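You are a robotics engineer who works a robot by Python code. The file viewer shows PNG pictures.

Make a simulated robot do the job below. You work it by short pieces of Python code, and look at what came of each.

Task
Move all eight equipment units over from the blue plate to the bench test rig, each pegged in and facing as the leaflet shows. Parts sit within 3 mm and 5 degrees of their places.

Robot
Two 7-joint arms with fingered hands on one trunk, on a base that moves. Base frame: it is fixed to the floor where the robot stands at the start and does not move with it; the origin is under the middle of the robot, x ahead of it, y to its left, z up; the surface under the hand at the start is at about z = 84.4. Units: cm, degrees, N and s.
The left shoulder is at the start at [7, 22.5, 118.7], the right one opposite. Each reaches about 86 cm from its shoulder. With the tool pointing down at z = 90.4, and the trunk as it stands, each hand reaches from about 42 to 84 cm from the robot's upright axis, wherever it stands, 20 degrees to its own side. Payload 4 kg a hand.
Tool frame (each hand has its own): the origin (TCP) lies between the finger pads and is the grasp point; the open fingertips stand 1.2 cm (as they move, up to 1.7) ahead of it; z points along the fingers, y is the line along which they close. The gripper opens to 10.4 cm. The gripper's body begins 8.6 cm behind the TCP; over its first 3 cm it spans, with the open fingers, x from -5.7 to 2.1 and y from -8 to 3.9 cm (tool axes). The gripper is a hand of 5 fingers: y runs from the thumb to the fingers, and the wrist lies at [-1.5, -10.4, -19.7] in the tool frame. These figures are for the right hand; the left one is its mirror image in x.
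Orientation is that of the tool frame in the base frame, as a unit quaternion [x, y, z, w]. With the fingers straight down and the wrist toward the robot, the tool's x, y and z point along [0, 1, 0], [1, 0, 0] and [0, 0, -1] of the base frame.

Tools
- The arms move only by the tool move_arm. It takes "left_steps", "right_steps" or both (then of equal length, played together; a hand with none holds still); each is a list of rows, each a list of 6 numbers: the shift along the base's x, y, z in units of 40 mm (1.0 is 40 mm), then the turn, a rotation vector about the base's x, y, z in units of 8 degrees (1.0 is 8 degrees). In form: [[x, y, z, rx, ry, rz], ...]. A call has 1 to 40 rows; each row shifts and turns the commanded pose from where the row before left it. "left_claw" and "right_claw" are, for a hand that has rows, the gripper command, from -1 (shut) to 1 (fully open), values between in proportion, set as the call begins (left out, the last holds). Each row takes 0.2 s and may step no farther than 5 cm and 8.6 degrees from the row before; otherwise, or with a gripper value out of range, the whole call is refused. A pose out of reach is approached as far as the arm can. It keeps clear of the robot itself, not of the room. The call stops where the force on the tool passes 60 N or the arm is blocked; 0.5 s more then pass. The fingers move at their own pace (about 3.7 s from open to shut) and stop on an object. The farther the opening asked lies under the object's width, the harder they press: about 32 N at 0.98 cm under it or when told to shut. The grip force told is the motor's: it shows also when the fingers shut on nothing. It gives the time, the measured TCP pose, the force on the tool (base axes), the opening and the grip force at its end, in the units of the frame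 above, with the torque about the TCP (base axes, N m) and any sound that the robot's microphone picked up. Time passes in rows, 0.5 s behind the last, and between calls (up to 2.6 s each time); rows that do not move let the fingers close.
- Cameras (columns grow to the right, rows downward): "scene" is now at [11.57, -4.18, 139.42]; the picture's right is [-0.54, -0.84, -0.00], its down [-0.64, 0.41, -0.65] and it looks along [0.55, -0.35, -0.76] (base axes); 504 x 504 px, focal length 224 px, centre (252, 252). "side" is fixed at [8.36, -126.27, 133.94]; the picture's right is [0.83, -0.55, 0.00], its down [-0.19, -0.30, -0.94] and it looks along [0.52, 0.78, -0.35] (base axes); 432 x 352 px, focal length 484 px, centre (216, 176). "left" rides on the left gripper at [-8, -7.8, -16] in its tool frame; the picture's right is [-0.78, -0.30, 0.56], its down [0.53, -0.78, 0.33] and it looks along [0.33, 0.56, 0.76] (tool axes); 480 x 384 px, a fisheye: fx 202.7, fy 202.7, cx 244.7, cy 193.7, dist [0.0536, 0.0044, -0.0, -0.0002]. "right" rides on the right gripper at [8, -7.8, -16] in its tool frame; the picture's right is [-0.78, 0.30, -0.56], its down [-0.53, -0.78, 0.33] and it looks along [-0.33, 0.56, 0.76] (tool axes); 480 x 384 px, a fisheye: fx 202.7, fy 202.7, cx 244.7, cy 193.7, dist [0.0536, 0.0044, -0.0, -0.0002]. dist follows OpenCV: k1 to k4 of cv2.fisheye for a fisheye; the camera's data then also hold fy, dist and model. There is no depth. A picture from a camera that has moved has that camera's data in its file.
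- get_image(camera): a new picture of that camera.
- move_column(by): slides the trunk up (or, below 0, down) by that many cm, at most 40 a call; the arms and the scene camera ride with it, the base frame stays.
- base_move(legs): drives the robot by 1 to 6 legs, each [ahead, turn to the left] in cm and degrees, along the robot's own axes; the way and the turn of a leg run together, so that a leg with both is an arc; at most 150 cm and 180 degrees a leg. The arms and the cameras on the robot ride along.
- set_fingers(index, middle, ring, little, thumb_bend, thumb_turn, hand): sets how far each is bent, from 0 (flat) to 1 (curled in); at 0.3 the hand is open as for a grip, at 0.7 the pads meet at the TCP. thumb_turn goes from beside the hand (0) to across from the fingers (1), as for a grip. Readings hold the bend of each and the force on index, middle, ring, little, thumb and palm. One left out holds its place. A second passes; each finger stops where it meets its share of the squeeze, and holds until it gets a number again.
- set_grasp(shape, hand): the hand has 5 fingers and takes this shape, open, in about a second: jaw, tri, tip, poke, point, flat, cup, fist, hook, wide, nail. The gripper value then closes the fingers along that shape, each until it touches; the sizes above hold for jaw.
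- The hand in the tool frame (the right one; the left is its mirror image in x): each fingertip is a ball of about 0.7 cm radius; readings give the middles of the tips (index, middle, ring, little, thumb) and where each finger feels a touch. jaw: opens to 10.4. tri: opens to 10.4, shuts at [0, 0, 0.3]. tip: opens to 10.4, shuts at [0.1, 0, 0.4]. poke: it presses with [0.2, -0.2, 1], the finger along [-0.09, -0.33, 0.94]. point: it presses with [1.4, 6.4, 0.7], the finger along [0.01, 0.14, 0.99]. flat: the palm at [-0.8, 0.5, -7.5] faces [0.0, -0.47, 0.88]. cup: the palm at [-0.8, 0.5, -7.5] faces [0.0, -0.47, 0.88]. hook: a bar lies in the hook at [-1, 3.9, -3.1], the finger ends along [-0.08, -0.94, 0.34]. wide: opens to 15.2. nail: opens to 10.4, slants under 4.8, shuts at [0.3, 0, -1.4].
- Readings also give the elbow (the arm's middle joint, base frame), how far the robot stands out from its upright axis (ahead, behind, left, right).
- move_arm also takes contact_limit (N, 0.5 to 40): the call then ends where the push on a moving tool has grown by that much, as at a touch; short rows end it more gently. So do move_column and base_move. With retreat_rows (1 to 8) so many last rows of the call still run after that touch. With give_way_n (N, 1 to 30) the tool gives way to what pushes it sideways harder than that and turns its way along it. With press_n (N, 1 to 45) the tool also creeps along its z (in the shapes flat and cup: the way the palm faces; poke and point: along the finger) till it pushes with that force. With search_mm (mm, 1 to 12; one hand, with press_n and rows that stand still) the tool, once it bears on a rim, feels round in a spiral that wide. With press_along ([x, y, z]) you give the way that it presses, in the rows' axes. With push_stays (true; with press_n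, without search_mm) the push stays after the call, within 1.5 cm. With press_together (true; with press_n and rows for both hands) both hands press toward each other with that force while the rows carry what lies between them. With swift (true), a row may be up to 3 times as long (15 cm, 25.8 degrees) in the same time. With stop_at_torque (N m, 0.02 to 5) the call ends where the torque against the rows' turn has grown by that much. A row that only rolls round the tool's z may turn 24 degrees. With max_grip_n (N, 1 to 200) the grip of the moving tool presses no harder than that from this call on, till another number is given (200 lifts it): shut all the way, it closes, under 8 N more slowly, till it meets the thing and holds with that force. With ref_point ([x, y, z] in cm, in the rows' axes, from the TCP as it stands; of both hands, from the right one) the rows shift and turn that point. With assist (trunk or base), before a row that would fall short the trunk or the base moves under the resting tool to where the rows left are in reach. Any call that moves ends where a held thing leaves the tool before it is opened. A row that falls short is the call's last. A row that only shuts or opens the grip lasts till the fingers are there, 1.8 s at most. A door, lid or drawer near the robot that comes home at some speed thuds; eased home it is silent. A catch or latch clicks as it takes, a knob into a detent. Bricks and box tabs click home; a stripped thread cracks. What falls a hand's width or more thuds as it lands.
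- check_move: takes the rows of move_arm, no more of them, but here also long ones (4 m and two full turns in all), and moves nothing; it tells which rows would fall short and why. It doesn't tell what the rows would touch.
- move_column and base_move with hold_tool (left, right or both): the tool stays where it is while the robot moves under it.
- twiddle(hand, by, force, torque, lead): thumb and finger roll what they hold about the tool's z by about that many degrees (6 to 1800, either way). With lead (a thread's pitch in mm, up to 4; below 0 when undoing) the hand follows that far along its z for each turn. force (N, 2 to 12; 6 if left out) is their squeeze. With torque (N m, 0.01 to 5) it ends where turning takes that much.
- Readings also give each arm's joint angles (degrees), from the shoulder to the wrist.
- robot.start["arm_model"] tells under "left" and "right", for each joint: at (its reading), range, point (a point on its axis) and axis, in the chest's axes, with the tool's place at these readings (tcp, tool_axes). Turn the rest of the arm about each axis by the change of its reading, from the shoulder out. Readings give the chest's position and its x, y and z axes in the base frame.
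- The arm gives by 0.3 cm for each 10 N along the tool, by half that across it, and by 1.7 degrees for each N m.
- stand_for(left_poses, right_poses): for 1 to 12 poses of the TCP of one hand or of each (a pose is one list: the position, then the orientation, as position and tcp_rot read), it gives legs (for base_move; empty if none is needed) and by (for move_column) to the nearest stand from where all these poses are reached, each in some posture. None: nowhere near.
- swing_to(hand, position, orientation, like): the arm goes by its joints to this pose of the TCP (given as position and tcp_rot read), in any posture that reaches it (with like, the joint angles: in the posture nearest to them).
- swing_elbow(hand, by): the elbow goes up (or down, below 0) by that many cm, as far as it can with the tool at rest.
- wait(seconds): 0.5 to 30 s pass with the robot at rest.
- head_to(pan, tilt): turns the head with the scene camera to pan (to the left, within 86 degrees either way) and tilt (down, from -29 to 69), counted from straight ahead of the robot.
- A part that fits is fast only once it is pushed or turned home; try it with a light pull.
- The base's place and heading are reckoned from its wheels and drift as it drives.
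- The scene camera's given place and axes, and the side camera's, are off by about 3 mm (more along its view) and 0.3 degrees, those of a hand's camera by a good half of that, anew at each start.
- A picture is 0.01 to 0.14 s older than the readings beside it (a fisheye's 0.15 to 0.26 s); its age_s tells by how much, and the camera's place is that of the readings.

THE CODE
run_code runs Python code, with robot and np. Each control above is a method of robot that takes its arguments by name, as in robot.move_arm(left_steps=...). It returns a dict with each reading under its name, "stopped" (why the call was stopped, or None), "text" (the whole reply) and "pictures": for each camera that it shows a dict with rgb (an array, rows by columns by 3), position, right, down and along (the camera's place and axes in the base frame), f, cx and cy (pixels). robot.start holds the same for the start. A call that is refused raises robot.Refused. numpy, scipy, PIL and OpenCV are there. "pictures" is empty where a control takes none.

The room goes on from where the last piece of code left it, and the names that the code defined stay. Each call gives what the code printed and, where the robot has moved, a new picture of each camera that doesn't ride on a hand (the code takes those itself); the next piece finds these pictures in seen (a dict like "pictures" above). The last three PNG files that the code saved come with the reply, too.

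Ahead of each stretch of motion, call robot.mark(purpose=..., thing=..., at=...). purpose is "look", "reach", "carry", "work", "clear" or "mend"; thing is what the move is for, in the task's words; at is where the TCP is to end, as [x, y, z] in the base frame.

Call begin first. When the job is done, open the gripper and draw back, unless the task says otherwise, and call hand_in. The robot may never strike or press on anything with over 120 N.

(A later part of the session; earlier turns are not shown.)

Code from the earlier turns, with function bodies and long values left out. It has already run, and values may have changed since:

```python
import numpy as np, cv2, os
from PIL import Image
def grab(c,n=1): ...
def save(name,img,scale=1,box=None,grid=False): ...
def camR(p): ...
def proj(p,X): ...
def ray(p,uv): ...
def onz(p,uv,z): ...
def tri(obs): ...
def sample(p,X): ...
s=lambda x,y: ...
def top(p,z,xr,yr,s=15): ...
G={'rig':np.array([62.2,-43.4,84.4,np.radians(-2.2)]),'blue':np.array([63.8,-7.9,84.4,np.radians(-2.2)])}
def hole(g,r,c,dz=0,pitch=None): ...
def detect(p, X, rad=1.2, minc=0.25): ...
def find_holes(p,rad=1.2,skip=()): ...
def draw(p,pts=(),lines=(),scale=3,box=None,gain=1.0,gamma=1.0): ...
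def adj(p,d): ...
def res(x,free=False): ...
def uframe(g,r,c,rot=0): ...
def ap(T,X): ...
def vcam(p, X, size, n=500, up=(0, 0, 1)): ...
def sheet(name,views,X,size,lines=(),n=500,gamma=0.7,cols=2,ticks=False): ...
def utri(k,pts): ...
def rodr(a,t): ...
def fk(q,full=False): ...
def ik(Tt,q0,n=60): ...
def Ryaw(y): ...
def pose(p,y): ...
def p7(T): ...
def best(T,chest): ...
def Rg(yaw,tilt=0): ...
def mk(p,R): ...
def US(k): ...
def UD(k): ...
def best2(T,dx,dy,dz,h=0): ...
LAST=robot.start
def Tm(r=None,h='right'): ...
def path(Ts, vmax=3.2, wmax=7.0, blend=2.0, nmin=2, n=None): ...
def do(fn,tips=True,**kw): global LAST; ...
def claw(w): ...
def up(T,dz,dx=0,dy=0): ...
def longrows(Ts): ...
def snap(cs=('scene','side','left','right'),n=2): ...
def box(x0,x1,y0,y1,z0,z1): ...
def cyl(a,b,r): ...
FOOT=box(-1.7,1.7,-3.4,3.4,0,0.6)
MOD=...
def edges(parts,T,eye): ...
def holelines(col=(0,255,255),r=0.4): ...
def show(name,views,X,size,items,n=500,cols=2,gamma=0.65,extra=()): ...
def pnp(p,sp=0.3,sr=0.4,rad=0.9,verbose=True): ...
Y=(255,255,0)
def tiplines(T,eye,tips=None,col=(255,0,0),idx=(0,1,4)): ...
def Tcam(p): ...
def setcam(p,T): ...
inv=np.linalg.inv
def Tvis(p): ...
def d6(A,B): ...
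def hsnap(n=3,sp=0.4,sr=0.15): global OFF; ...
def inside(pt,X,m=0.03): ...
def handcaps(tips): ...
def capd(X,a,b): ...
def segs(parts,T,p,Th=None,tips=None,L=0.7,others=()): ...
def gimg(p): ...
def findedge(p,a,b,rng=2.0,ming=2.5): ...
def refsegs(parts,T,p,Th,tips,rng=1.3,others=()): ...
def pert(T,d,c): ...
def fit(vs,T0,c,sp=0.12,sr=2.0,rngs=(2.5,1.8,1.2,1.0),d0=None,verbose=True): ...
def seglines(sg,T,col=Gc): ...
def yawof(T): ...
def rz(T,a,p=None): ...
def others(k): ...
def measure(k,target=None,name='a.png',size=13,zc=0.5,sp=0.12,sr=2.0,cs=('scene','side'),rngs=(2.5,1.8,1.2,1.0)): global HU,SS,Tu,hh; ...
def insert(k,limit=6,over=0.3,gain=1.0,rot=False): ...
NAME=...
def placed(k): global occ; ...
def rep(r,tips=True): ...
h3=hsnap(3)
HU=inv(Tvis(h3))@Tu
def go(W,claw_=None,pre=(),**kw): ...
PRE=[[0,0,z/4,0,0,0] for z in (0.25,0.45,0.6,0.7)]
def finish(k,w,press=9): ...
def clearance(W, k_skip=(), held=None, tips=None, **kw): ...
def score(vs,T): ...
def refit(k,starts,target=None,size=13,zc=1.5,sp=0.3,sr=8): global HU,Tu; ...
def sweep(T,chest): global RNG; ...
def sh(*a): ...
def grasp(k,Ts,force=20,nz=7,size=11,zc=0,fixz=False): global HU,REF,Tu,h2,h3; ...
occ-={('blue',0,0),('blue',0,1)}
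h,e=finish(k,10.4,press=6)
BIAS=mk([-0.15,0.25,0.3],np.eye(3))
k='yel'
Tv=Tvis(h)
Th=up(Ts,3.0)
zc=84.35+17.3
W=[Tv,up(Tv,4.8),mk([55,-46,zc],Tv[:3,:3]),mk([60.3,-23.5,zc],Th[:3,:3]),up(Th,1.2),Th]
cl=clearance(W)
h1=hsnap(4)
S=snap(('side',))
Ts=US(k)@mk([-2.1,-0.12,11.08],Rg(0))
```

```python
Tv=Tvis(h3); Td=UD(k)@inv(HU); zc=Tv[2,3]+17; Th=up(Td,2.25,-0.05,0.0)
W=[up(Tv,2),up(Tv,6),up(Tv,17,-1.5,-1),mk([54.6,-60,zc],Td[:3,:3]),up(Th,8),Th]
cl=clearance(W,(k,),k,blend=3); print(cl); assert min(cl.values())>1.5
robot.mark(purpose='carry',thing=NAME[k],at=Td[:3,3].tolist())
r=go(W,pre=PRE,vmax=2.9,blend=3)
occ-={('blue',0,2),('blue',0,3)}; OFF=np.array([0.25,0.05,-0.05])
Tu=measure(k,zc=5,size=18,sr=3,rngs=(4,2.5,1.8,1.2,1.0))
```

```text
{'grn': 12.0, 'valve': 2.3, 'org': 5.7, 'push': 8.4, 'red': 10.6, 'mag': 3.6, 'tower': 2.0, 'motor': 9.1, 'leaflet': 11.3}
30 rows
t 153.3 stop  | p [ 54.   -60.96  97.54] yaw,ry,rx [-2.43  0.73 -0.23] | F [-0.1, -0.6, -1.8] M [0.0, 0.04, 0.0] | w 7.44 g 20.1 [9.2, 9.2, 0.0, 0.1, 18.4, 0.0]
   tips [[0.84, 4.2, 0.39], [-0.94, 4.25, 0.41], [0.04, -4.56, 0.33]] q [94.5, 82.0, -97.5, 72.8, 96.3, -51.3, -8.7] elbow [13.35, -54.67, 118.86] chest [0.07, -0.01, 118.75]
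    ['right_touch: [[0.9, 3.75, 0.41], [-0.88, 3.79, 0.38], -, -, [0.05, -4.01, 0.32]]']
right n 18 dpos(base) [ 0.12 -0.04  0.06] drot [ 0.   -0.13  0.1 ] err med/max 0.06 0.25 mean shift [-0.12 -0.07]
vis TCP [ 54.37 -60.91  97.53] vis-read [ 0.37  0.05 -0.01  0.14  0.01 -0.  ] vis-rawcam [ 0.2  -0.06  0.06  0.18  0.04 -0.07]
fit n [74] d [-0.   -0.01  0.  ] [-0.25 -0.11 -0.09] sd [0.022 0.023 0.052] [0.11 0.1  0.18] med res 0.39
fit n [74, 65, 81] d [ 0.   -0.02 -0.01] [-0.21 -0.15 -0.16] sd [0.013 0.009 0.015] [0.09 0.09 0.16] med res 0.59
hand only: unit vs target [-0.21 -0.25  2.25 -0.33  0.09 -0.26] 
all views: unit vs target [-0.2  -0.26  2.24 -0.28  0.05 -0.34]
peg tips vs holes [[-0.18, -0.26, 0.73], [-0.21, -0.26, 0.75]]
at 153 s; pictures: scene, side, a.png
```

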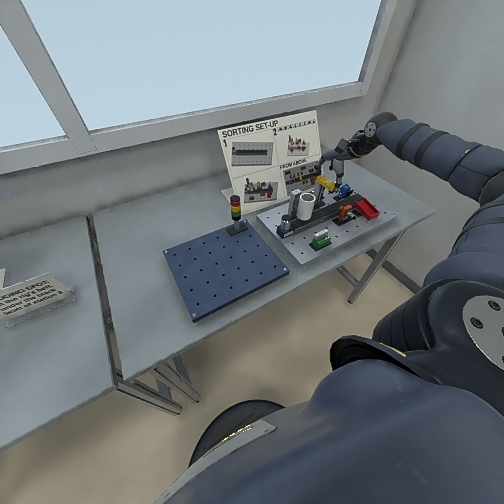

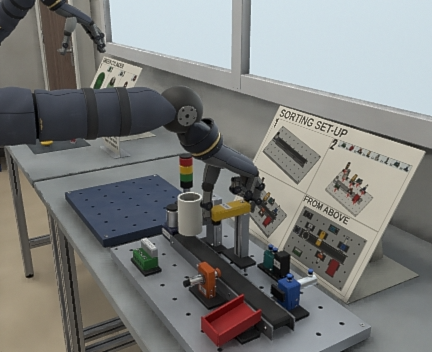

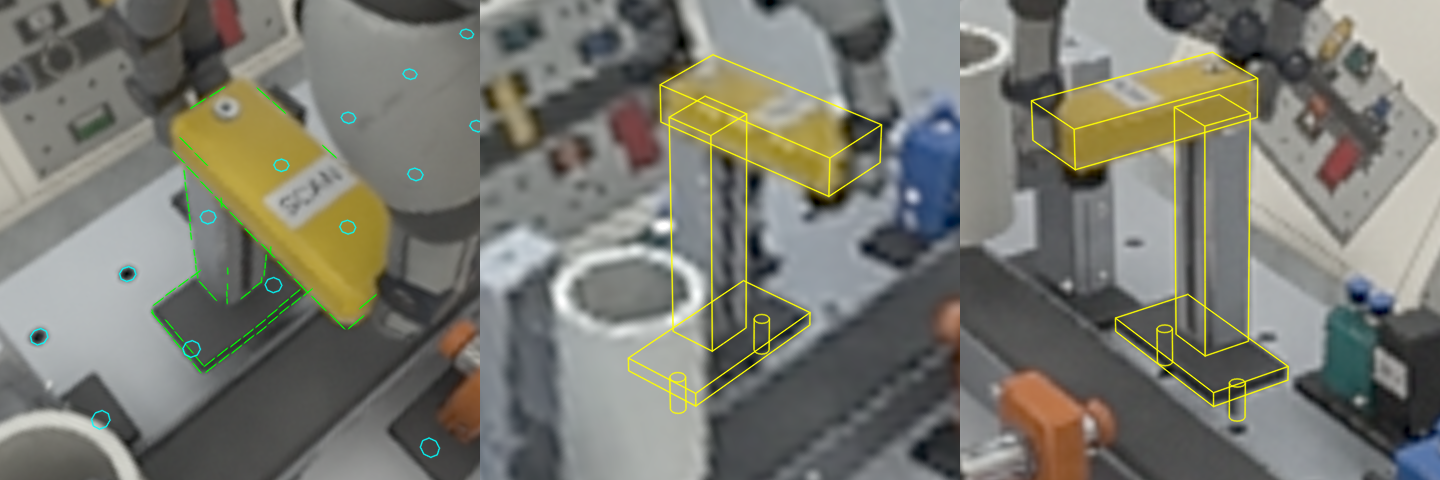

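```python
def centre(k,hgt=1.85,rot=False):
    Tv=Tvis(hh)
    if rot: Tt=up(UD(k),hgt)@inv(HU)
    else:
        e=ap(UD(k),[0,0,hgt-1.5])-ap(Tu,[0,0,-1.5]); Tt=up(Tv,e[2],e[0],e[1])
    do(robot.move_arm,right_steps=path([Tv,Tt],vmax=1.2,wmax=4,nmin=2),tips=False)
centre(k)
Tu=measure(k,zc=1,size=12,name='b.png')
e=ap(Tu,[0,0,-1.5])-UD(k)[:3,3]
if np.abs(e[:2]).max()<0.17:
    r=insert(k,limit=4,gain=0.8)
    Tu=measure(k,zc=3,size=15,sr=3)
```

```text
t 154.0 stop  | p [ 54.42 -60.65  97.27] yaw,ry,rx [-2.59  0.66 -0.47] | F [0.4, -0.8, -2.5] M [0.04, 0.04, -0.01] | w 7.44 g 19.8 [9.2, 9.3, 0.0, 0.0, 18.4, 0.0]
    ['right_touch: [[0.8, 3.76, 0.46], [-0.95, 3.79, 0.38], -, -, [-0.04, -3.98, 0.35]]']
right n 18 dpos(base) [-0.23 -0.17  0.12] drot [ 0.11 -0.24  0.03] err med/max 0.09 0.18 mean shift [ 0.22 -0.01]
vis TCP [ 54.56 -60.65  97.32] vis-read [ 0.14 -0.    0.05  0.34  0.07  0.18] vis-rawcam [ 0.12 -0.16  0.25  0.14 -0.01  0.04]
fit n [77] d [ 0.   -0.   -0.01] [-0.11  0.03  0.1 ] sd [0.022 0.022 0.052] [0.11 0.1  0.18] med res 0.39
fit n [77, 63, 88] d [ 0.   -0.03 -0.07] [ 0.05 -0.04  0.02] sd [0.013 0.009 0.015] [0.09 0.09 0.16] med res 0.66
hand only: unit vs target [-0.   -0.02  2.03 -0.43  0.06 -0.22] 
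all views: unit vs target [ 0.01 -0.02  1.97 -0.27 -0.02 -0.3 ]
peg tips vs holes [[0.02, -0.03, 0.45], [-0.0, -0.02, 0.48]]
t 155.7 stop stopped in row 6 (right hand): the force on the tool changed by as much as was asked; the  | p [ 54.26 -60.64  96.78] yaw,ry,rx [-2.59  0.66 -0.47] | F [1.1, 0.8, -1.0] M [-0.01, 0.04, -0.01] | w 7.44 g 19.6 [9.4, 9.4, 0.1, 0.0, 18.6, 0.0]
   tips [[0.84, 4.2, 0.39], [-0.94, 4.25, 0.41], [0.04, -4.56, 0.33]] q [93.3, 81.6, -97.6, 73.1, 96.1, -49.8, -8.0] elbow [13.76, -54.86, 118.83] chest [0.04, 0.01, 118.75]
    ['right_touch: [[0.82, 3.84, 0.44], [-0.93, 3.77, 0.43], -, -, [-0.01, -4.08, 0.27]]']
right n 17 dpos(base) [ 0.26  0.04 -0.07] drot [ 0.07 -0.2   0.07] err med/max 0.06 0.21 mean shift [-0.25 -0.19]
vis TCP [ 54.68 -60.48  96.71] vis-read [ 0.42  0.16 -0.07  0.34  0.03  0.17] vis-rawcam [ 0.2  -0.05  0.08  0.09  0.01 -0.08]
fit n [76] d [-0.    0.01  0.04] [ 0.08  0.07 -0.07] sd [0.022 0.023 0.052] [0.11 0.1  0.17] med res 0.31
fit n [76, 60, 86] d [-0.03  0.03  0.09] [ 0.02  0.   -0.08] sd [0.013 0.009 0.014] [0.08 0.09 0.16] med res 0.48
hand only: unit vs target [ 0.12  0.17  1.39 -0.19  0.02 -0.37] 
all views: unit vs target [ 0.11  0.18  1.45 -0.25 -0.05 -0.39]
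peg tips vs holes [[0.13, 0.17, -0.06], [0.09, 0.18, -0.04]]
at 156 s; pictures: scene, side, b.png, a.png
```

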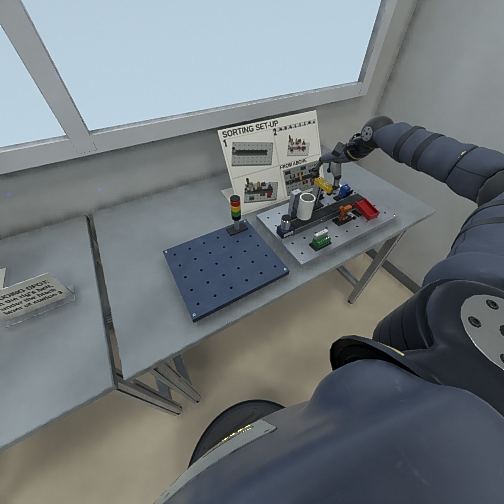

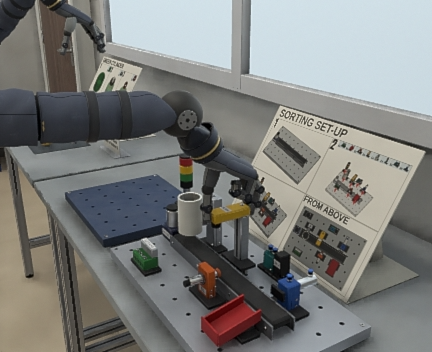

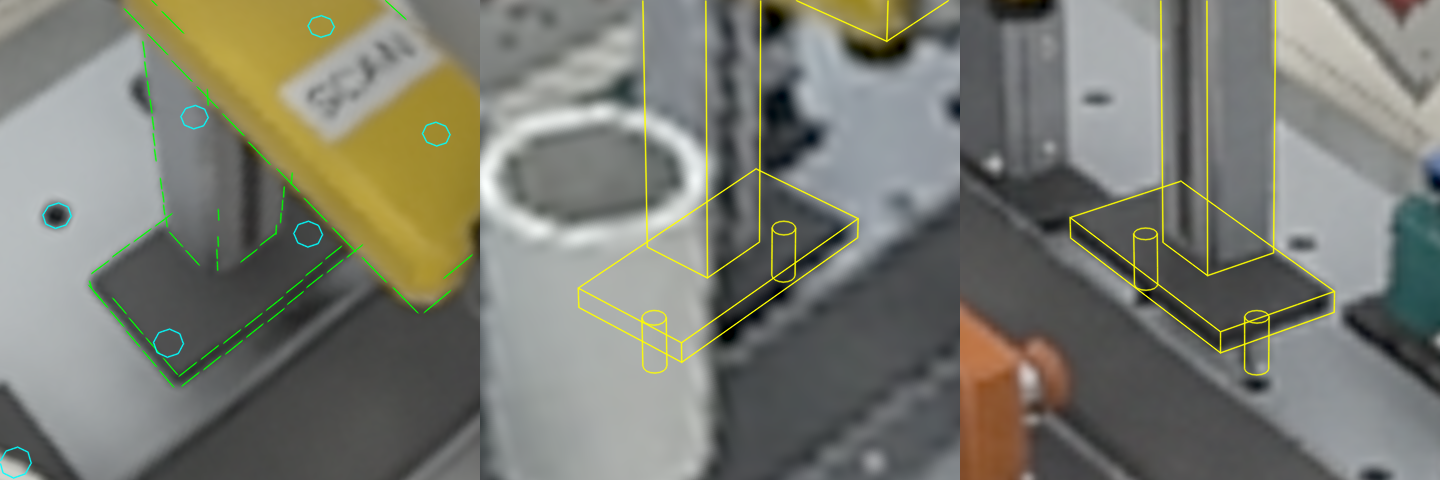

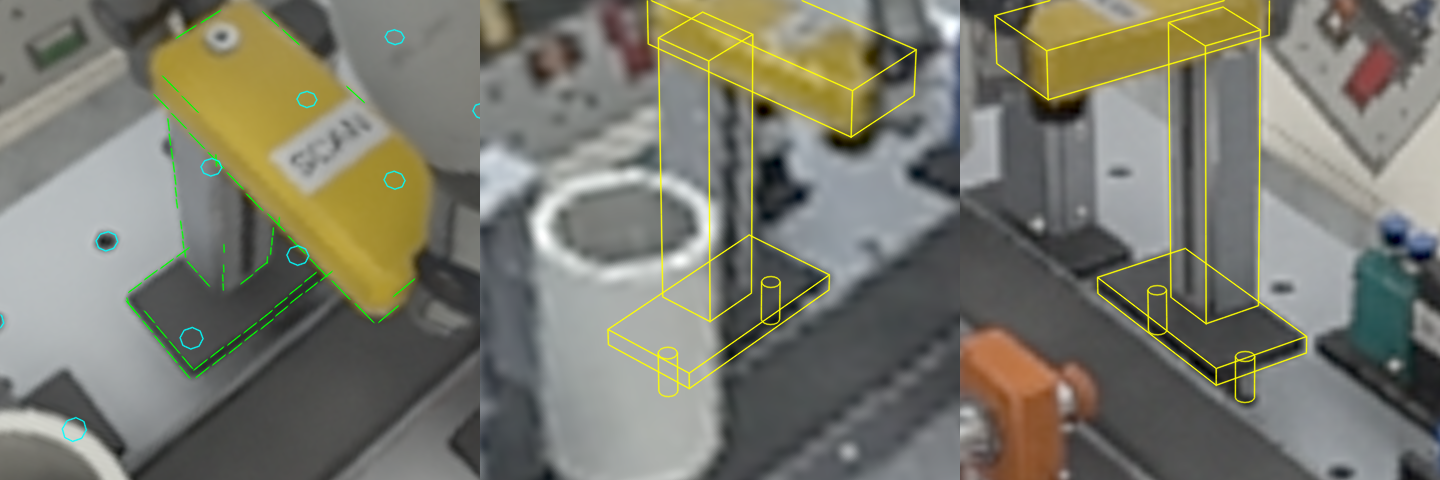

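```python
robot.mark(purpose='mend',thing=NAME[k],at=(UD(k)@inv(HU))[:3,3].tolist())
rows=[[-0.04/4,-0.06/4,0.2/4,0,0,0],[-0.07/4,-0.11/4,0.05/4,0,0,0]]+[[0,0,-0.25/4,0,0,0]]*8
r=do(robot.move_arm,right_steps=rows,contact_limit=4)
Tu=measure(k,zc=3,size=15,sr=3)
```

```text
t 158.4 stop stopped in row 10 (right hand): the force on the tool changed by as much as was asked; the | p [ 54.3  -60.76  95.4 ] yaw,ry,rx [-2.59  0.58 -0.39] | F [-0.4, -0.2, -1.3] M [-0.01, -0.02, 0.0] | w 7.45 g 20.0 [9.3, 9.6, 0.1, 0.0, 18.6, 0.0]
   tips [[0.84, 4.2, 0.39], [-0.94, 4.25, 0.41], [0.04, -4.56, 0.33]] q [91.1, 81.5, -97.6, 72.5, 97.1, -47.7, -9.0] elbow [13.61, -54.87, 118.61] chest [0.05, 0.01, 118.75]
    ['right_touch: [[0.79, 3.84, 0.38], [-0.86, 3.79, 0.44], -, -, [-0.03, -3.98, 0.36]]']
right n 16 dpos(base) [-0.11 -0.21  0.01] drot [ 0.07 -0.19  0.04] err med/max 0.08 0.22 mean shift [0.12 0.09]
vis TCP [ 54.61 -60.72  95.29] vis-read [ 0.31  0.04 -0.11  0.27  0.11  0.18] vis-rawcam [ 0.19  0.01  0.03  0.12 -0.06 -0.04]
fit n [72] d [ 0.01 -0.    0.03] [-0.1  -0.01  0.08] sd [0.022 0.022 0.05 ] [0.11 0.11 0.19] med res 0.45
fit n [73, 62, 75] d [0.01 0.   0.04] [-0.11 -0.07  0.09] sd [0.013 0.009 0.015] [0.09 0.09 0.17] med res 0.71
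hand only: unit vs target [ 0.05 -0.07  0.06 -0.34 -0.06 -0.3 ] 
all views: unit vs target [ 0.05 -0.07  0.07 -0.35 -0.12 -0.29]
peg tips vs holes [[0.07, -0.08, -1.45], [0.05, -0.08, -1.42]]
at 158 s; pictures: scene, side, a.png
```

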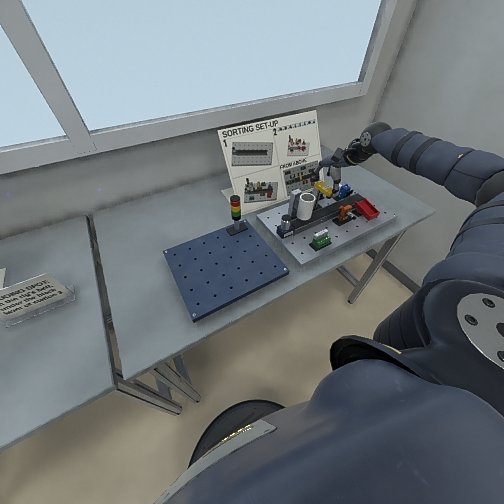

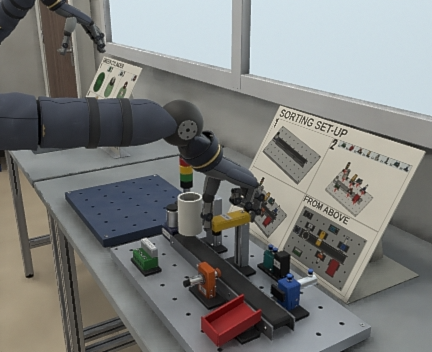

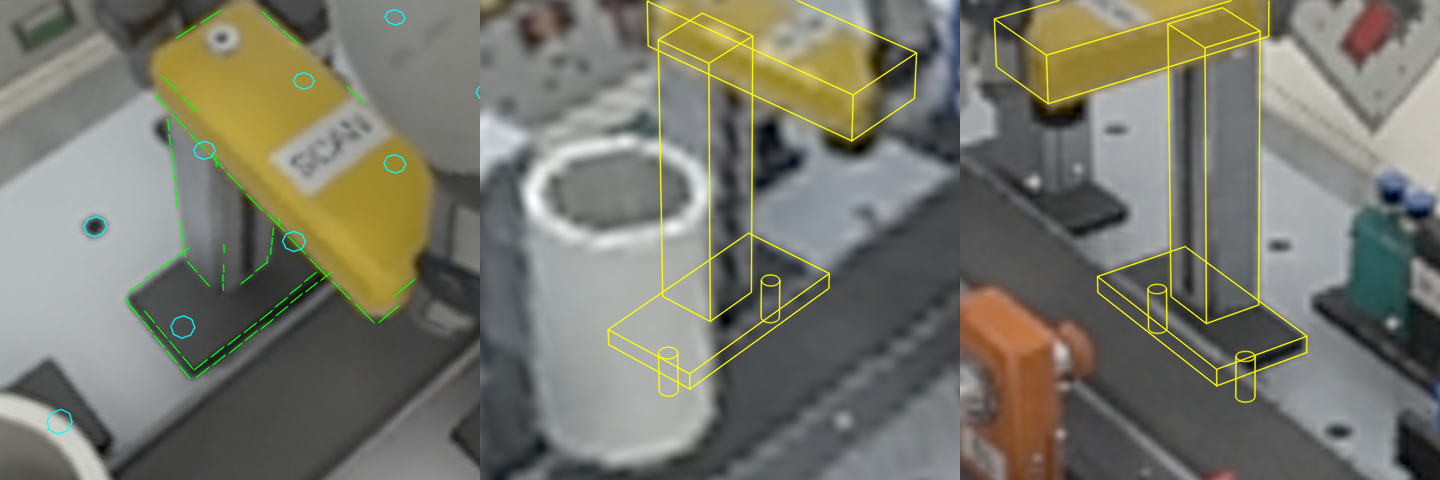

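```python
h,e=finish(k,10.0,press=6)
assert np.abs(e[:3]).max()<0.22 and LAST['right_gripper_width']>8.8
placed(k)
k='tower'; Tv=Tvis(h); Ts=US(k)@mk([0.17,-0.1,11.9],Rg(0)); Th=up(Ts,3.3); zc=84.35+17.5
W=[Tv,up(Tv,5),mk([55.5,-56,zc],Tv[:3,:3]),mk([62.3,-33,zc],Th[:3,:3]),up(Th,1.0),Th]
cl=clearance(W); print(cl)
assert min(v for j,v in cl.items() if j not in('tower','yel'))>1.5
# rise clear of the gantry first, then narrow the fingers on the way
do(robot.move_arm,right_steps=path(W[:2],vmax=2.6),tips=False)
robot.mark(purpose='reach',thing=NAME[k],at=Ts[:3,3].tolist())
r=go(W[1:],claw_=5.8)
OFF=np.array([0.28,0.05,0]); h1=hsnap(8); print('to grasp',d6(Tvis(h1),Ts))
MOD['tower']=[FOOT,cyl([0,0,.6],[0,0,5.4],.88),cyl([0,0,5.4],[0,0,7.1],1.5),cyl([0,0,7.1],[0,0,9.1],1.5),cyl([0,0,9.1],[0,0,11.1],1.5),cyl([0,0,11.1],[0,0,13.55],1.5)]
S=snap(('side',)); sd_=pnp(S['side'])
Image.fromarray(np.hstack([show(None,[p],Ts[:3,3]-[0,0,4],17,it,n=480,cols=1) for p,it in ((h1,[]),(h1,[(MOD[k],US(k),(255,0,255))]),(sd_,[(MOD[k],US(k),(255,0,255))]))])).save('a.png')
def leaf(p,u0=0,u1=1,v0=0,v1=1,n=1200):
    u,v=np.meshgrid(np.linspace(u0,u1,n),np.linspace(v1,v0,int(n*(v1-v0)*30/(42*(u1-u0)))))
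    return sample(p,np.array([70.445,-36.56,82.6])+u[...,None]*[-2.72,-41.9,0]+v[...,None]*[14.99,-0.87,25.9])
save('b.png',leaf(h1)*1.2)
```

```text
t 159.1 stop  | p [ 54.27 -60.73  95.37] yaw,ry,rx [-2.43  0.49 -0.31] | F [0.3, -1.0, 1.7] M [0.03, 0.0, -0.03] | w 7.44 g 20.3 [9.3, 9.6, 0.0, 0.0, 18.6, 0.1]
    ['right_mean force: [0.28, -0.57, 1.66]', 'right_touch: [[0.76, 3.75, 0.46], [-0.89, 3.79, 0.43], -, -, [0.08, -4.01, 0.31]]']
t 161.9 stop  | p [ 54.27 -60.85  95.27] yaw,ry,rx [-2.43  0.58 -0.39] | F [-0.6, 0.9, 0.4] M [0.0, 0.01, -0.02] | w 9.53 g 0.1 [0.0, 0.0, 0.0, 0.2, 0.0, 0.0]
   tips [[0.93, 5.67, 0.28], [-0.86, 5.73, 0.4], [-0.04, -5.69, 0.15]] q [90.9, 81.4, -97.5, 72.3, 97.2, -47.6, -9.0] elbow [13.9, -54.81, 118.54] chest [0.04, 0.02, 118.75]
    ['right_mean force: [0.05, 0.01, 0.03]']
right n 16 dpos(base) [ 0.06 -0.01  0.13] drot [-0.05 -0.2   0.1 ] err med/max 0.07 0.2 mean shift [-0.04 -0.11]
vis TCP [ 54.61 -60.74  95.23] vis-read [ 0.34  0.11 -0.04  0.25  0.12  0.03] vis-rawcam [ 0.16 -0.16  0.14  0.15  0.08 -0.1 ]
fit n [71] d [ 0.05 -0.08 -0.02] [-0.25 -0.05 -0.19] sd [0.022 0.017 0.057] [0.11 0.11 0.19] med res 0.52
released vs place [ 0.05 -0.08 -0.02 -0.25 -0.05 -0.19]
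{'grn': 10.5, 'valve': 5.2, 'org': 5.3, 'push': 11.6, 'red': 13.3, 'mag': 3.8, 'yel': 0.4, 'tower': 3.3, 'motor': 8.9, 'leaflet': 10.4}
t 163.1 stop  | p [ 54.18 -60.64  99.95] yaw,ry,rx [-2.43  0.58 -0.39] | F [0.2, 0.0, 0.0] M [0.0, 0.03, 0.0] | w 9.53 g 0.0 [0.0, 0.0, 0.0, 0.0, 0.0, 0.1]
13 rows
t 166.1 stop  | p [ 62.35 -30.52  99.51] yaw,ry,rx [-2.11  0.08  0.24] | F [0.1, -0.2, 0.8] M [-0.03, -0.02, 0.02] | w 5.78 g 0.1 [0.0, 0.0, 0.0, 0.1, 0.0, 0.0]
   tips [[0.98, 3.66, 0.34], [-0.9, 3.67, 0.42], [-0.1, -3.63, 0.31]] q [96.0, 57.5, -97.0, 95.9, 66.8, -60.5, 47.7] elbow [26.34, -49.27, 120.32] chest [0.03, -0.0, 118.76]
right n 32 dpos(base) [-0.01 -0.06  0.35] drot [-0.01 -0.16  0.09] err med/max 0.08 0.19 mean shift [0.06 0.  ]
vis TCP [ 62.63 -30.46  99.83] vis-read [0.28 0.06 0.32 0.23 0.02 0.07] vis-rawcam [ 0.1  -0.12  0.35  0.12  0.1  -0.11]
to grasp [ 0.16 -0.12 -3.58 -0.47 -0.1  -0.04]
side n 34 dpos(base) [-0.01  0.01  0.  ] drot [ 0.    0.01 -0.  ] err med/max 0.08 0.28 mean shift [-0.01 -0.  ]
at 166 s; pictures: scene, side, a.png, b.png
```

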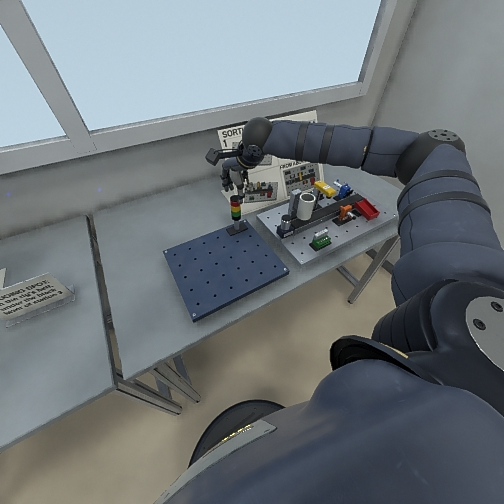

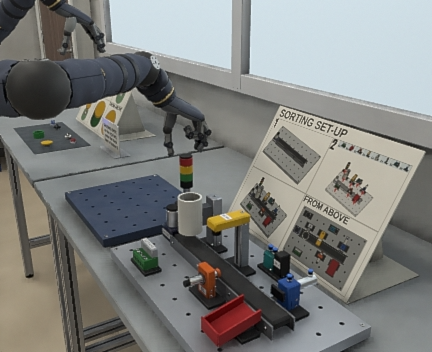

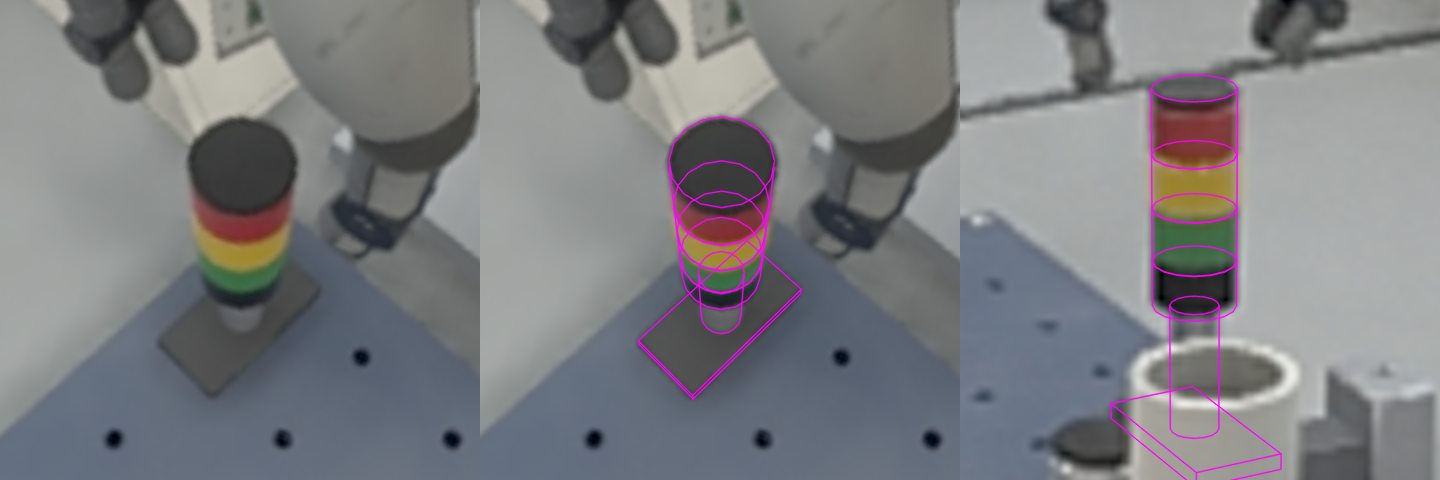

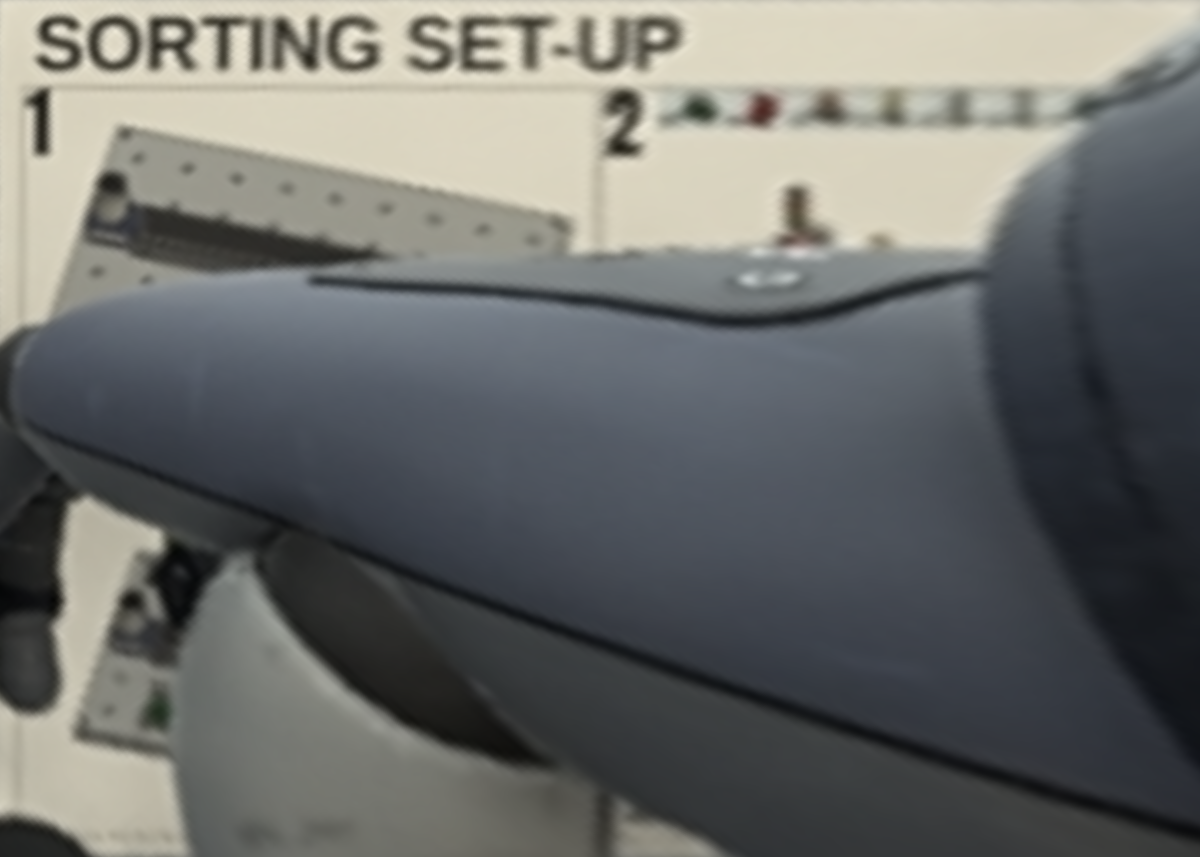

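```python
MOD['tower']=[FOOT,cyl([0,0,.6],[0,0,5.55],.88),cyl([0,0,5.55],[0,0,7.15],1.5),cyl([0,0,7.15],[0,0,9.15],1.5),cyl([0,0,9.15],[0,0,11.15],1.5),cyl([0,0,11.15],[0,0,13.15],1.5),cyl([0,0,13.15],[0,0,13.55],1.5)]
grasp(k,Ts,18,nz=7,zc=-3,size=15)
```

```text
t 167.6 stop  | p [ 62.5  -30.68  95.86] yaw,ry,rx [-2.11 -0.07 -0.41] | F [-0.1, 0.0, -0.2] M [0.02, 0.0, -0.01] | w 5.78 g 0.1 [0.0, 0.0, 0.0, 0.0, 0.0, 0.1]
right n 29 dpos(base) [-0.08 -0.02 -0.33] drot [ 0.11 -0.15  0.1 ] err med/max 0.08 0.18 mean shift [ 0.04 -0.19]
vis TCP [ 62.72 -30.55  95.82] vis-read [ 0.22  0.13 -0.04  0.26 -0.01  0.14] vis-rawcam [ 0.19 -0.08  0.11  0.15 -0.08 -0.06]
to grasp [ 0.06 -0.03  0.43  0.15  0.08 -0.1 ]
t 170.7 stop  | p [ 62.64 -30.73  95.79] yaw,ry,rx [-2.11 -0.07 -0.41] | F [0.6, 0.1, 0.9] M [0.01, -0.01, -0.01] | w 2.39 g 18.2 [8.5, 9.4, 0.0, 0.0, 16.0, 0.1]
   tips [[0.92, 1.75, 0.34], [-0.76, 1.8, 0.37], [0.07, -2.14, 0.3]] q [91.8, 57.2, -97.9, 95.4, 62.4, -57.1, 50.0] elbow [26.54, -49.02, 119.08] chest [0.06, 0.02, 118.76]
    ['right_mean force: [0.34, -0.29, -0.23]', 'right_touch: [[0.69, 1.4, 0.45], [-0.56, 1.34, 0.4], -, -, [0.01, -1.54, 0.37]]']
right n 28 dpos(base) [-0.05 -0.11 -0.02] drot [ 0.11 -0.15  0.08] err med/max 0.08 0.17 mean shift [ 0.03 -0.02]
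vis TCP [ 62.83 -30.62  95.69] vis-read [ 0.19  0.11 -0.1   0.25 -0.02  0.12] vis-rawcam [ 0.18 -0.11  0.    0.14 -0.05 -0.02]
fit n [131] d [-0.02 -0.01  0.01] [-0.09 -0.1   0.54] sd [0.014 0.015 0.052] [0.08 0.09 0.26] med res 0.31
at 171 s; pictures: scene, side, a.png
```

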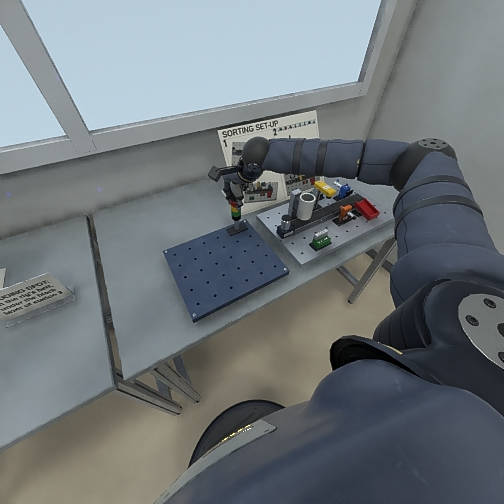

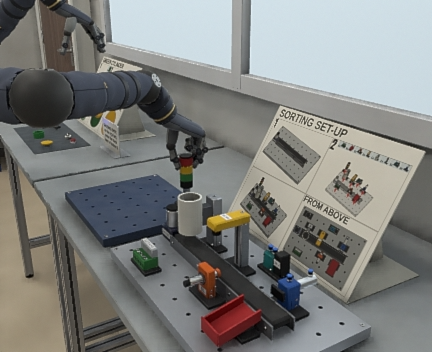

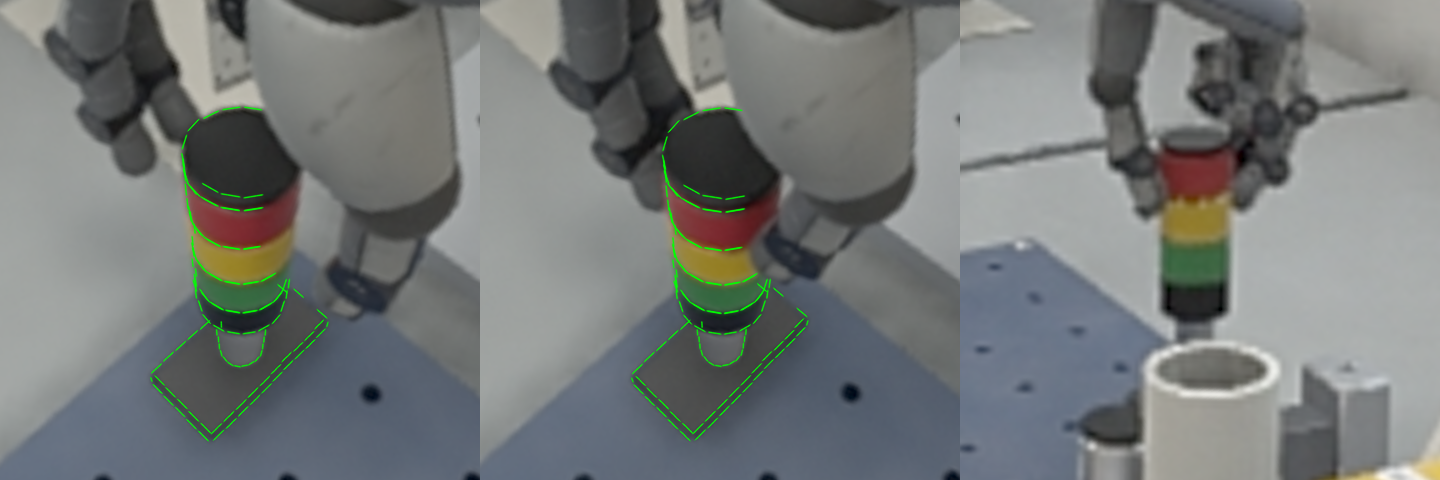

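```python
Tv=Tvis(h3); Td=UD(k)@inv(HU); Th=up(Td,2.3,0.05,0.05)
W=[up(Tv,2),up(Tv,4.8),up(Th,2.6),Th]
cl=clearance(W,(k,),k); print(cl); assert min(cl.values())>1.3
robot.mark(purpose='carry',thing=NAME[k],at=Td[:3,3].tolist())
r=go(W,pre=PRE,vmax=2.2,blend=1.3)
occ-={('blue',0,4),('blue',0,5)}; OFF=np.array([0.25,0.05,-0.05])
Tu=measure(k,zc=5,size=18,sr=3,rngs=(4,2.5,1.8,1.2,1.0))
```

```text
{'grn': 16.7, 'valve': 13.4, 'org': 17.7, 'push': 23.4, 'red': 26.1, 'mag': 1.8, 'yel': 8.6, 'motor': 6.6, 'leaflet': 7.2}
16 rows
t 174.4 stop  | p [ 62.1  -46.08  97.96] yaw,ry,rx [-2.43 -0.07 -0.41] | F [0.8, 0.0, -2.1] M [0.02, -0.03, -0.03] | w 2.39 g 18.4 [8.3, 9.3, 0.0, 0.0, 16.0, 0.1]
   tips [[0.92, 1.75, 0.34], [-0.76, 1.8, 0.37], [0.07, -2.14, 0.3]] q [93.8, 68.3, -96.7, 82.3, 78.9, -51.9, 21.0] elbow [21.07, -52.33, 119.32] chest [0.06, -0.0, 118.75]
    ['right_touch: [[0.71, 1.44, 0.42], [-0.59, 1.34, 0.36], -, -, [0.01, -1.62, 0.26]]']
right n 20 dpos(base) [ 0.13 -0.01  0.19] drot [ 0.03 -0.09  0.07] err med/max 0.09 0.19 mean shift [-0.13 -0.09]
vis TCP [ 62.47 -45.99  98.07] vis-read [ 0.37  0.09  0.11  0.2   0.01 -0.02] vis-rawcam [ 0.24 -0.11  0.25  0.04 -0.02  0.02]
fit n [124] d [ 0.07 -0.08 -0.19] [ 0.04 -0.07 -0.27] sd [0.027 0.024 0.059] [0.09 0.1  0.3 ] med res 0.56
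fit n [124, 84, 76] d [-0.02 -0.    0.02] [-0.18 -0.39 -0.28] sd [0.01  0.007 0.013] [0.07 0.07 0.29] med res 0.58
hand only: unit vs target [ 0.27  0.    2.2  -0.1  -0.13 -0.2 ] 
all views: unit vs target [ 0.24  0.04  2.4  -0.32 -0.45 -0.22]
peg tips vs holes [[0.26, 0.03, 0.89], [0.24, 0.03, 0.92]]
at 174 s; pictures: scene, side, a.png
```

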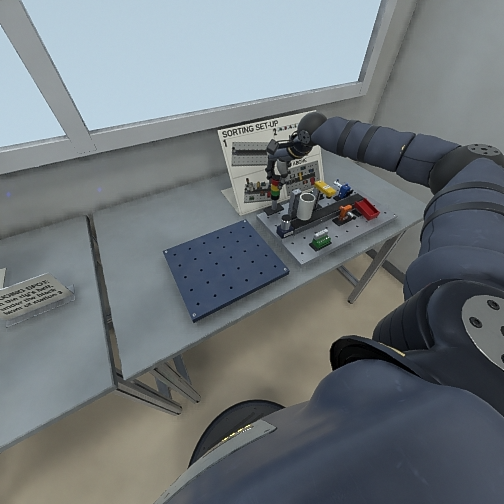

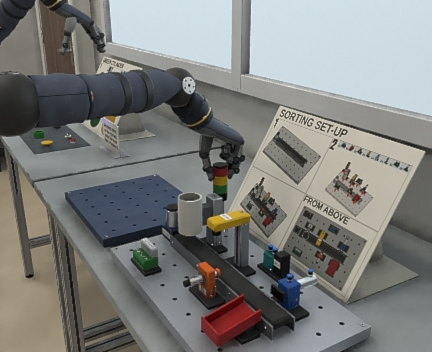

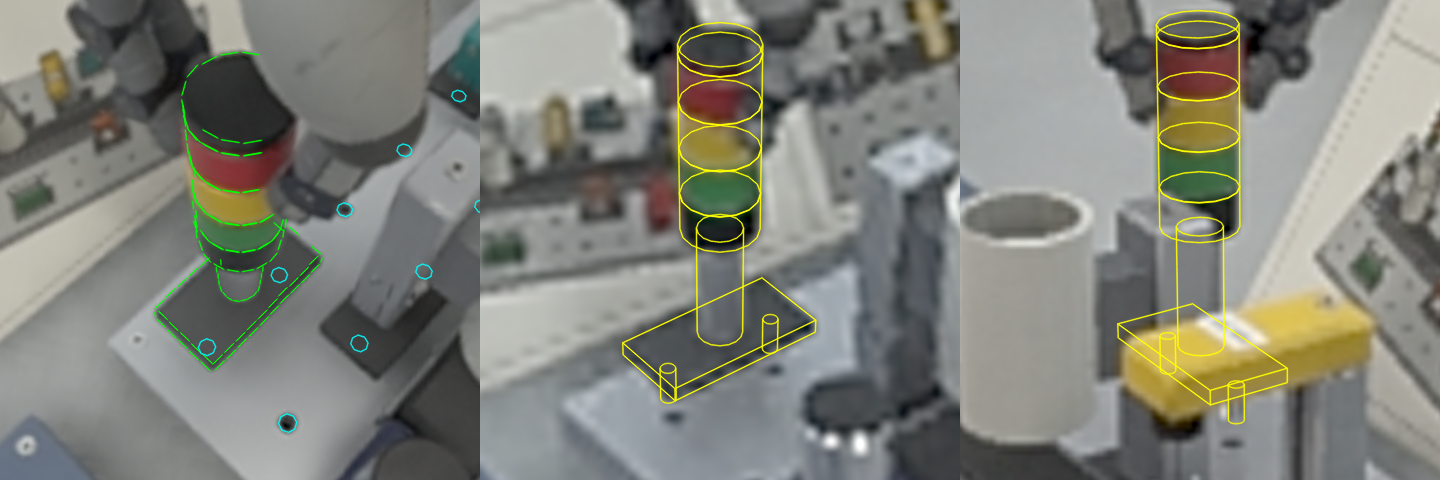

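```python
r=insert(k,limit=4,gain=0.8)
Tu=measure(k,zc=5,size=18,sr=3)
```

```text
t 177.1 stop stopped in row 10 (right hand): the force on the tool changed by as much as was asked; the | p [ 61.92 -46.11  95.69] yaw,ry,rx [-2.59 -0.07 -0.41] | F [0.4, -0.4, 0.4] M [-0.01, -0.05, 0.01] | w 2.39 g 18.1 [8.6, 9.6, 0.1, 0.0, 16.1, 0.2]
   tips [[0.92, 1.75, 0.34], [-0.76, 1.8, 0.37], [0.07, -2.14, 0.3]] q [91.1, 68.4, -97.1, 82.3, 77.8, -49.0, 21.8] elbow [20.94, -52.42, 118.47] chest [0.04, 0.03, 118.74]
    ['right_touch: [[0.66, 1.4, 0.44], [-0.58, 1.4, 0.36], -, -, [0.02, -1.56, 0.28]]']
right n 14 dpos(base) [-0.06 -0.14 -0.11] drot [ 0.08 -0.17  0.11] err med/max 0.07 0.17 mean shift [0.05 0.04]
vis TCP [ 62.25 -46.08  95.65] vis-read [ 0.33  0.03 -0.04  0.24 -0.01  0.1 ] vis-rawcam [ 0.22 -0.01  0.12  0.19 -0.02 -0.06]
fit n [126] d [ 0.07 -0.06 -0.12] [0.32 0.2  0.01] sd [0.026 0.024 0.057] [0.09 0.1  0.28] med res 0.5
fit n [127, 81, 63] d [0.   0.01 0.05] [ 0.12 -0.01 -0.02] sd [0.01  0.007 0.013] [0.06 0.07 0.27] med res 0.54
hand only: unit vs target [ 0.05 -0.03 -0.14  0.04 -0.27 -0.24] 
all views: unit vs target [ 0.02 -0.    0.04 -0.16 -0.48 -0.27]
peg tips vs holes [[0.04, -0.01, -1.47], [0.02, -0.01, -1.46]]
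at 177 s; pictures: scene, side, a.png
```

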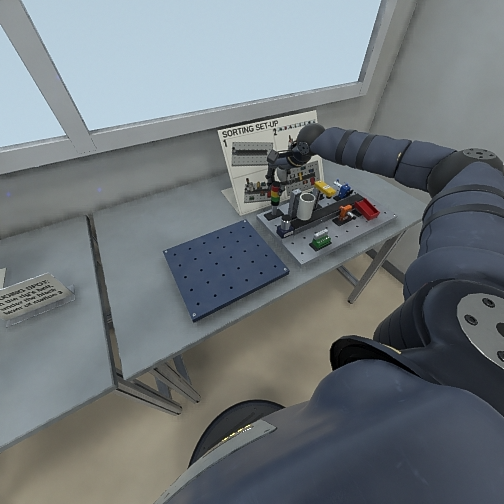

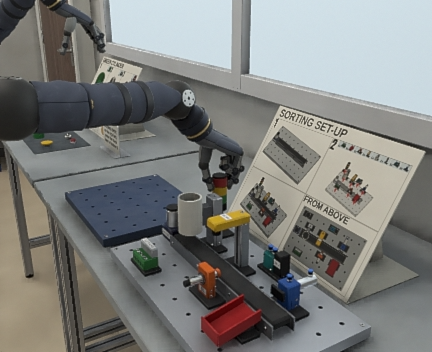

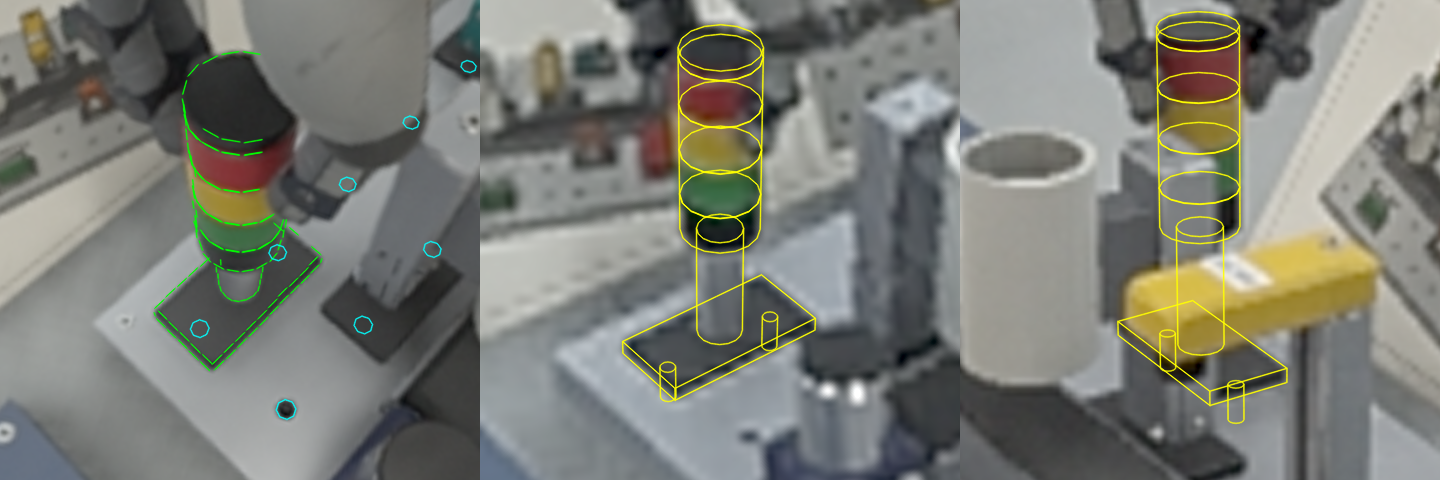

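```python
h,e=finish(k,6.2,press=7)
assert np.abs(e[:3]).max()<0.25 and LAST['right_gripper_width']>5
placed(k); hclose=h
Tv=Tvis(h); Te=pose([45,-55,115],-2)
W=[Tv,up(Tv,9),Te]; cl=clearance(W,blend=3); print(cl)
assert min(v for j,v in cl.items() if j!='tower')>1.2
robot.mark(purpose='clear',thing=NAME[k],at=Te[:3,3].tolist())
r=go(W,claw_=10.4,vmax=2.8,blend=3)
hf=hsnap(6); S=snap(('scene','side')); S={c:pnp(S[c]) for c in S}
for j in MOD:
    vs=[(p,segs(MOD[j],UD(j),p,Tvis(hf),hf['tips'],L=1.0,others=others(j)),0.4) for p in (hf,S['scene'],S['side'])]
    T_=fit(vs,UD(j),UD(j)[:3,3],0.5,5,verbose=False); print(j,d6(UD(j),T_))
L=[(a,b,Y) for j in MOD for a,b,_ in edges(MOD[j][:1],UD(j),S['side']['position'])]
Image.fromarray(draw(S['side'],scale=5,box=(105,165,385,352),gamma=0.75)).save('a.png')
Image.fromarray(draw(S['scene'],lines=L,scale=7,box=(235,150,405,275),gamma=0.75)).save('b.png')
q=vcam(hf,hole(G['rig'],2,3,3),52,1000,up=(1,0,0)); Image.fromarray(draw(q,scale=1,gamma=0.75)).save('c.png')
```

```text
t 177.7 stop  | p [ 61.94 -46.1   95.67] yaw,ry,rx [-2.59 -0.15 -0.33] | F [-0.2, -0.3, 3.1] M [0.01, 0.01, 0.0] | w 2.39 g 18.5 [8.7, 10.0, 0.0, 0.1, 16.3, 0.0]
    ['right_mean force: [0.53, -0.83, 2.22]', 'right_touch: [[0.71, 1.4, 0.4], [-0.65, 1.38, 0.39], -, -, [0.12, -1.61, 0.26]]']
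t 180.0 stop  | p [ 61.96 -46.12  95.64] yaw,ry,rx [-2.59  0.01 -0.32] | F [-0.4, 1.4, -0.2] M [-0.01, 0.03, -0.01] | w 6.16 g 0.1 [0.0, 0.1, 0.0, 0.1, 0.0, 0.0]
   tips [[0.84, 3.77, 0.51], [-0.79, 3.79, 0.39], [-0.01, -3.91, 0.28]] q [91.0, 68.3, -97.0, 82.2, 77.8, -48.9, 21.8] elbow [21.0, -52.28, 118.91] chest [0.04, 0.02, 118.75]
    ['right_mean force: [0.29, -0.1, 0.26]']
right n 14 dpos(base) [-0.03 -0.05  0.02] drot [ 0.07 -0.13  0.08] err med/max 0.08 0.15 mean shift [ 0.01 -0.04]
vis TCP [ 62.29 -46.08  95.61] vis-read [ 0.33  0.04 -0.03  0.15 -0.04  0.1 ] vis-rawcam [ 0.21 -0.    0.13  0.18 -0.   -0.07]
fit n [131] d [ 0.06 -0.05 -0.22] [ 0.06  0.09 -0.24] sd [0.016 0.017 0.067] [0.09 0.11 0.28] med res 0.5
released vs place [ 0.06 -0.05 -0.22  0.06  0.09 -0.24]
{'grn': 15.4, 'valve': 15.1, 'org': 20.8, 'push': 24.9, 'red': 27.5, 'mag': 2.5, 'yel': 9.2, 'tower': 1.3, 'motor': 5.5, 'leaflet': 8.8}
14 rows
t 183.3 stop  | p [ 44.58 -55.06 114.64] yaw,ry,rx [-2.11  0.08 -0.08] | F [0.5, 0.2, -0.8] M [-0.02, 0.0, 0.01] | w 10.03 g 0.1 [0.0, 0.0, 0.0, 0.0, 0.0, 0.0]
   tips [[0.91, 5.81, 0.28], [-0.79, 5.9, 0.34], [-0.02, -5.98, 0.22]] q [107.7, 92.8, -77.9, 95.3, 88.9, -83.0, 4.3] elbow [7.13, -55.64, 119.12] chest [0.03, 0.02, 118.75]
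right n 40 dpos(base) [ 0.1  -0.1   0.18] drot [ 0.06 -0.12  0.08] err med/max 0.08 0.18 mean shift [-0.18 -0.12]
vis TCP [ 45.02 -55.07 114.76] vis-read [ 0.44 -0.01  0.12  0.16  0.02  0.11] vis-rawcam [ 0.31 -0.11  0.15  0.16 -0.06 -0.08]
scene n 37 dpos(base) [0.03 0.04 0.  ] drot [-0.    0.03  0.01] err med/max 0.06 0.17 mean shift [-0.01  0.  ]
side n 34 dpos(base) [-0.01  0.01  0.  ] drot [ 0.    0.01 -0.  ] err med/max 0.07 0.3 mean shift [-0. -0.]
grn [-0.07 -0.07  0.17  1.    0.19  0.83]
valve [ 0.1  -0.05  0.08 -1.68 -1.03 -0.75]
org [ 0.05  0.06  0.02  0.75 -1.01  1.52]
push [ 0.05  0.09  0.03  0.57 -2.04  0.87]
red [ 0.1   0.11 -0.05  1.41 -1.05  0.42]
mag [ 0.02 -0.06  0.05  0.48 -0.29 -1.65]
yel [ 0.11  0.07 -0.01  0.33 -0.66 -0.12]
tower [-0.01  0.05  0.07  0.18 -0.19  0.58]
at 183 s; pictures: scene, side, a.png, b.png, c.png
```

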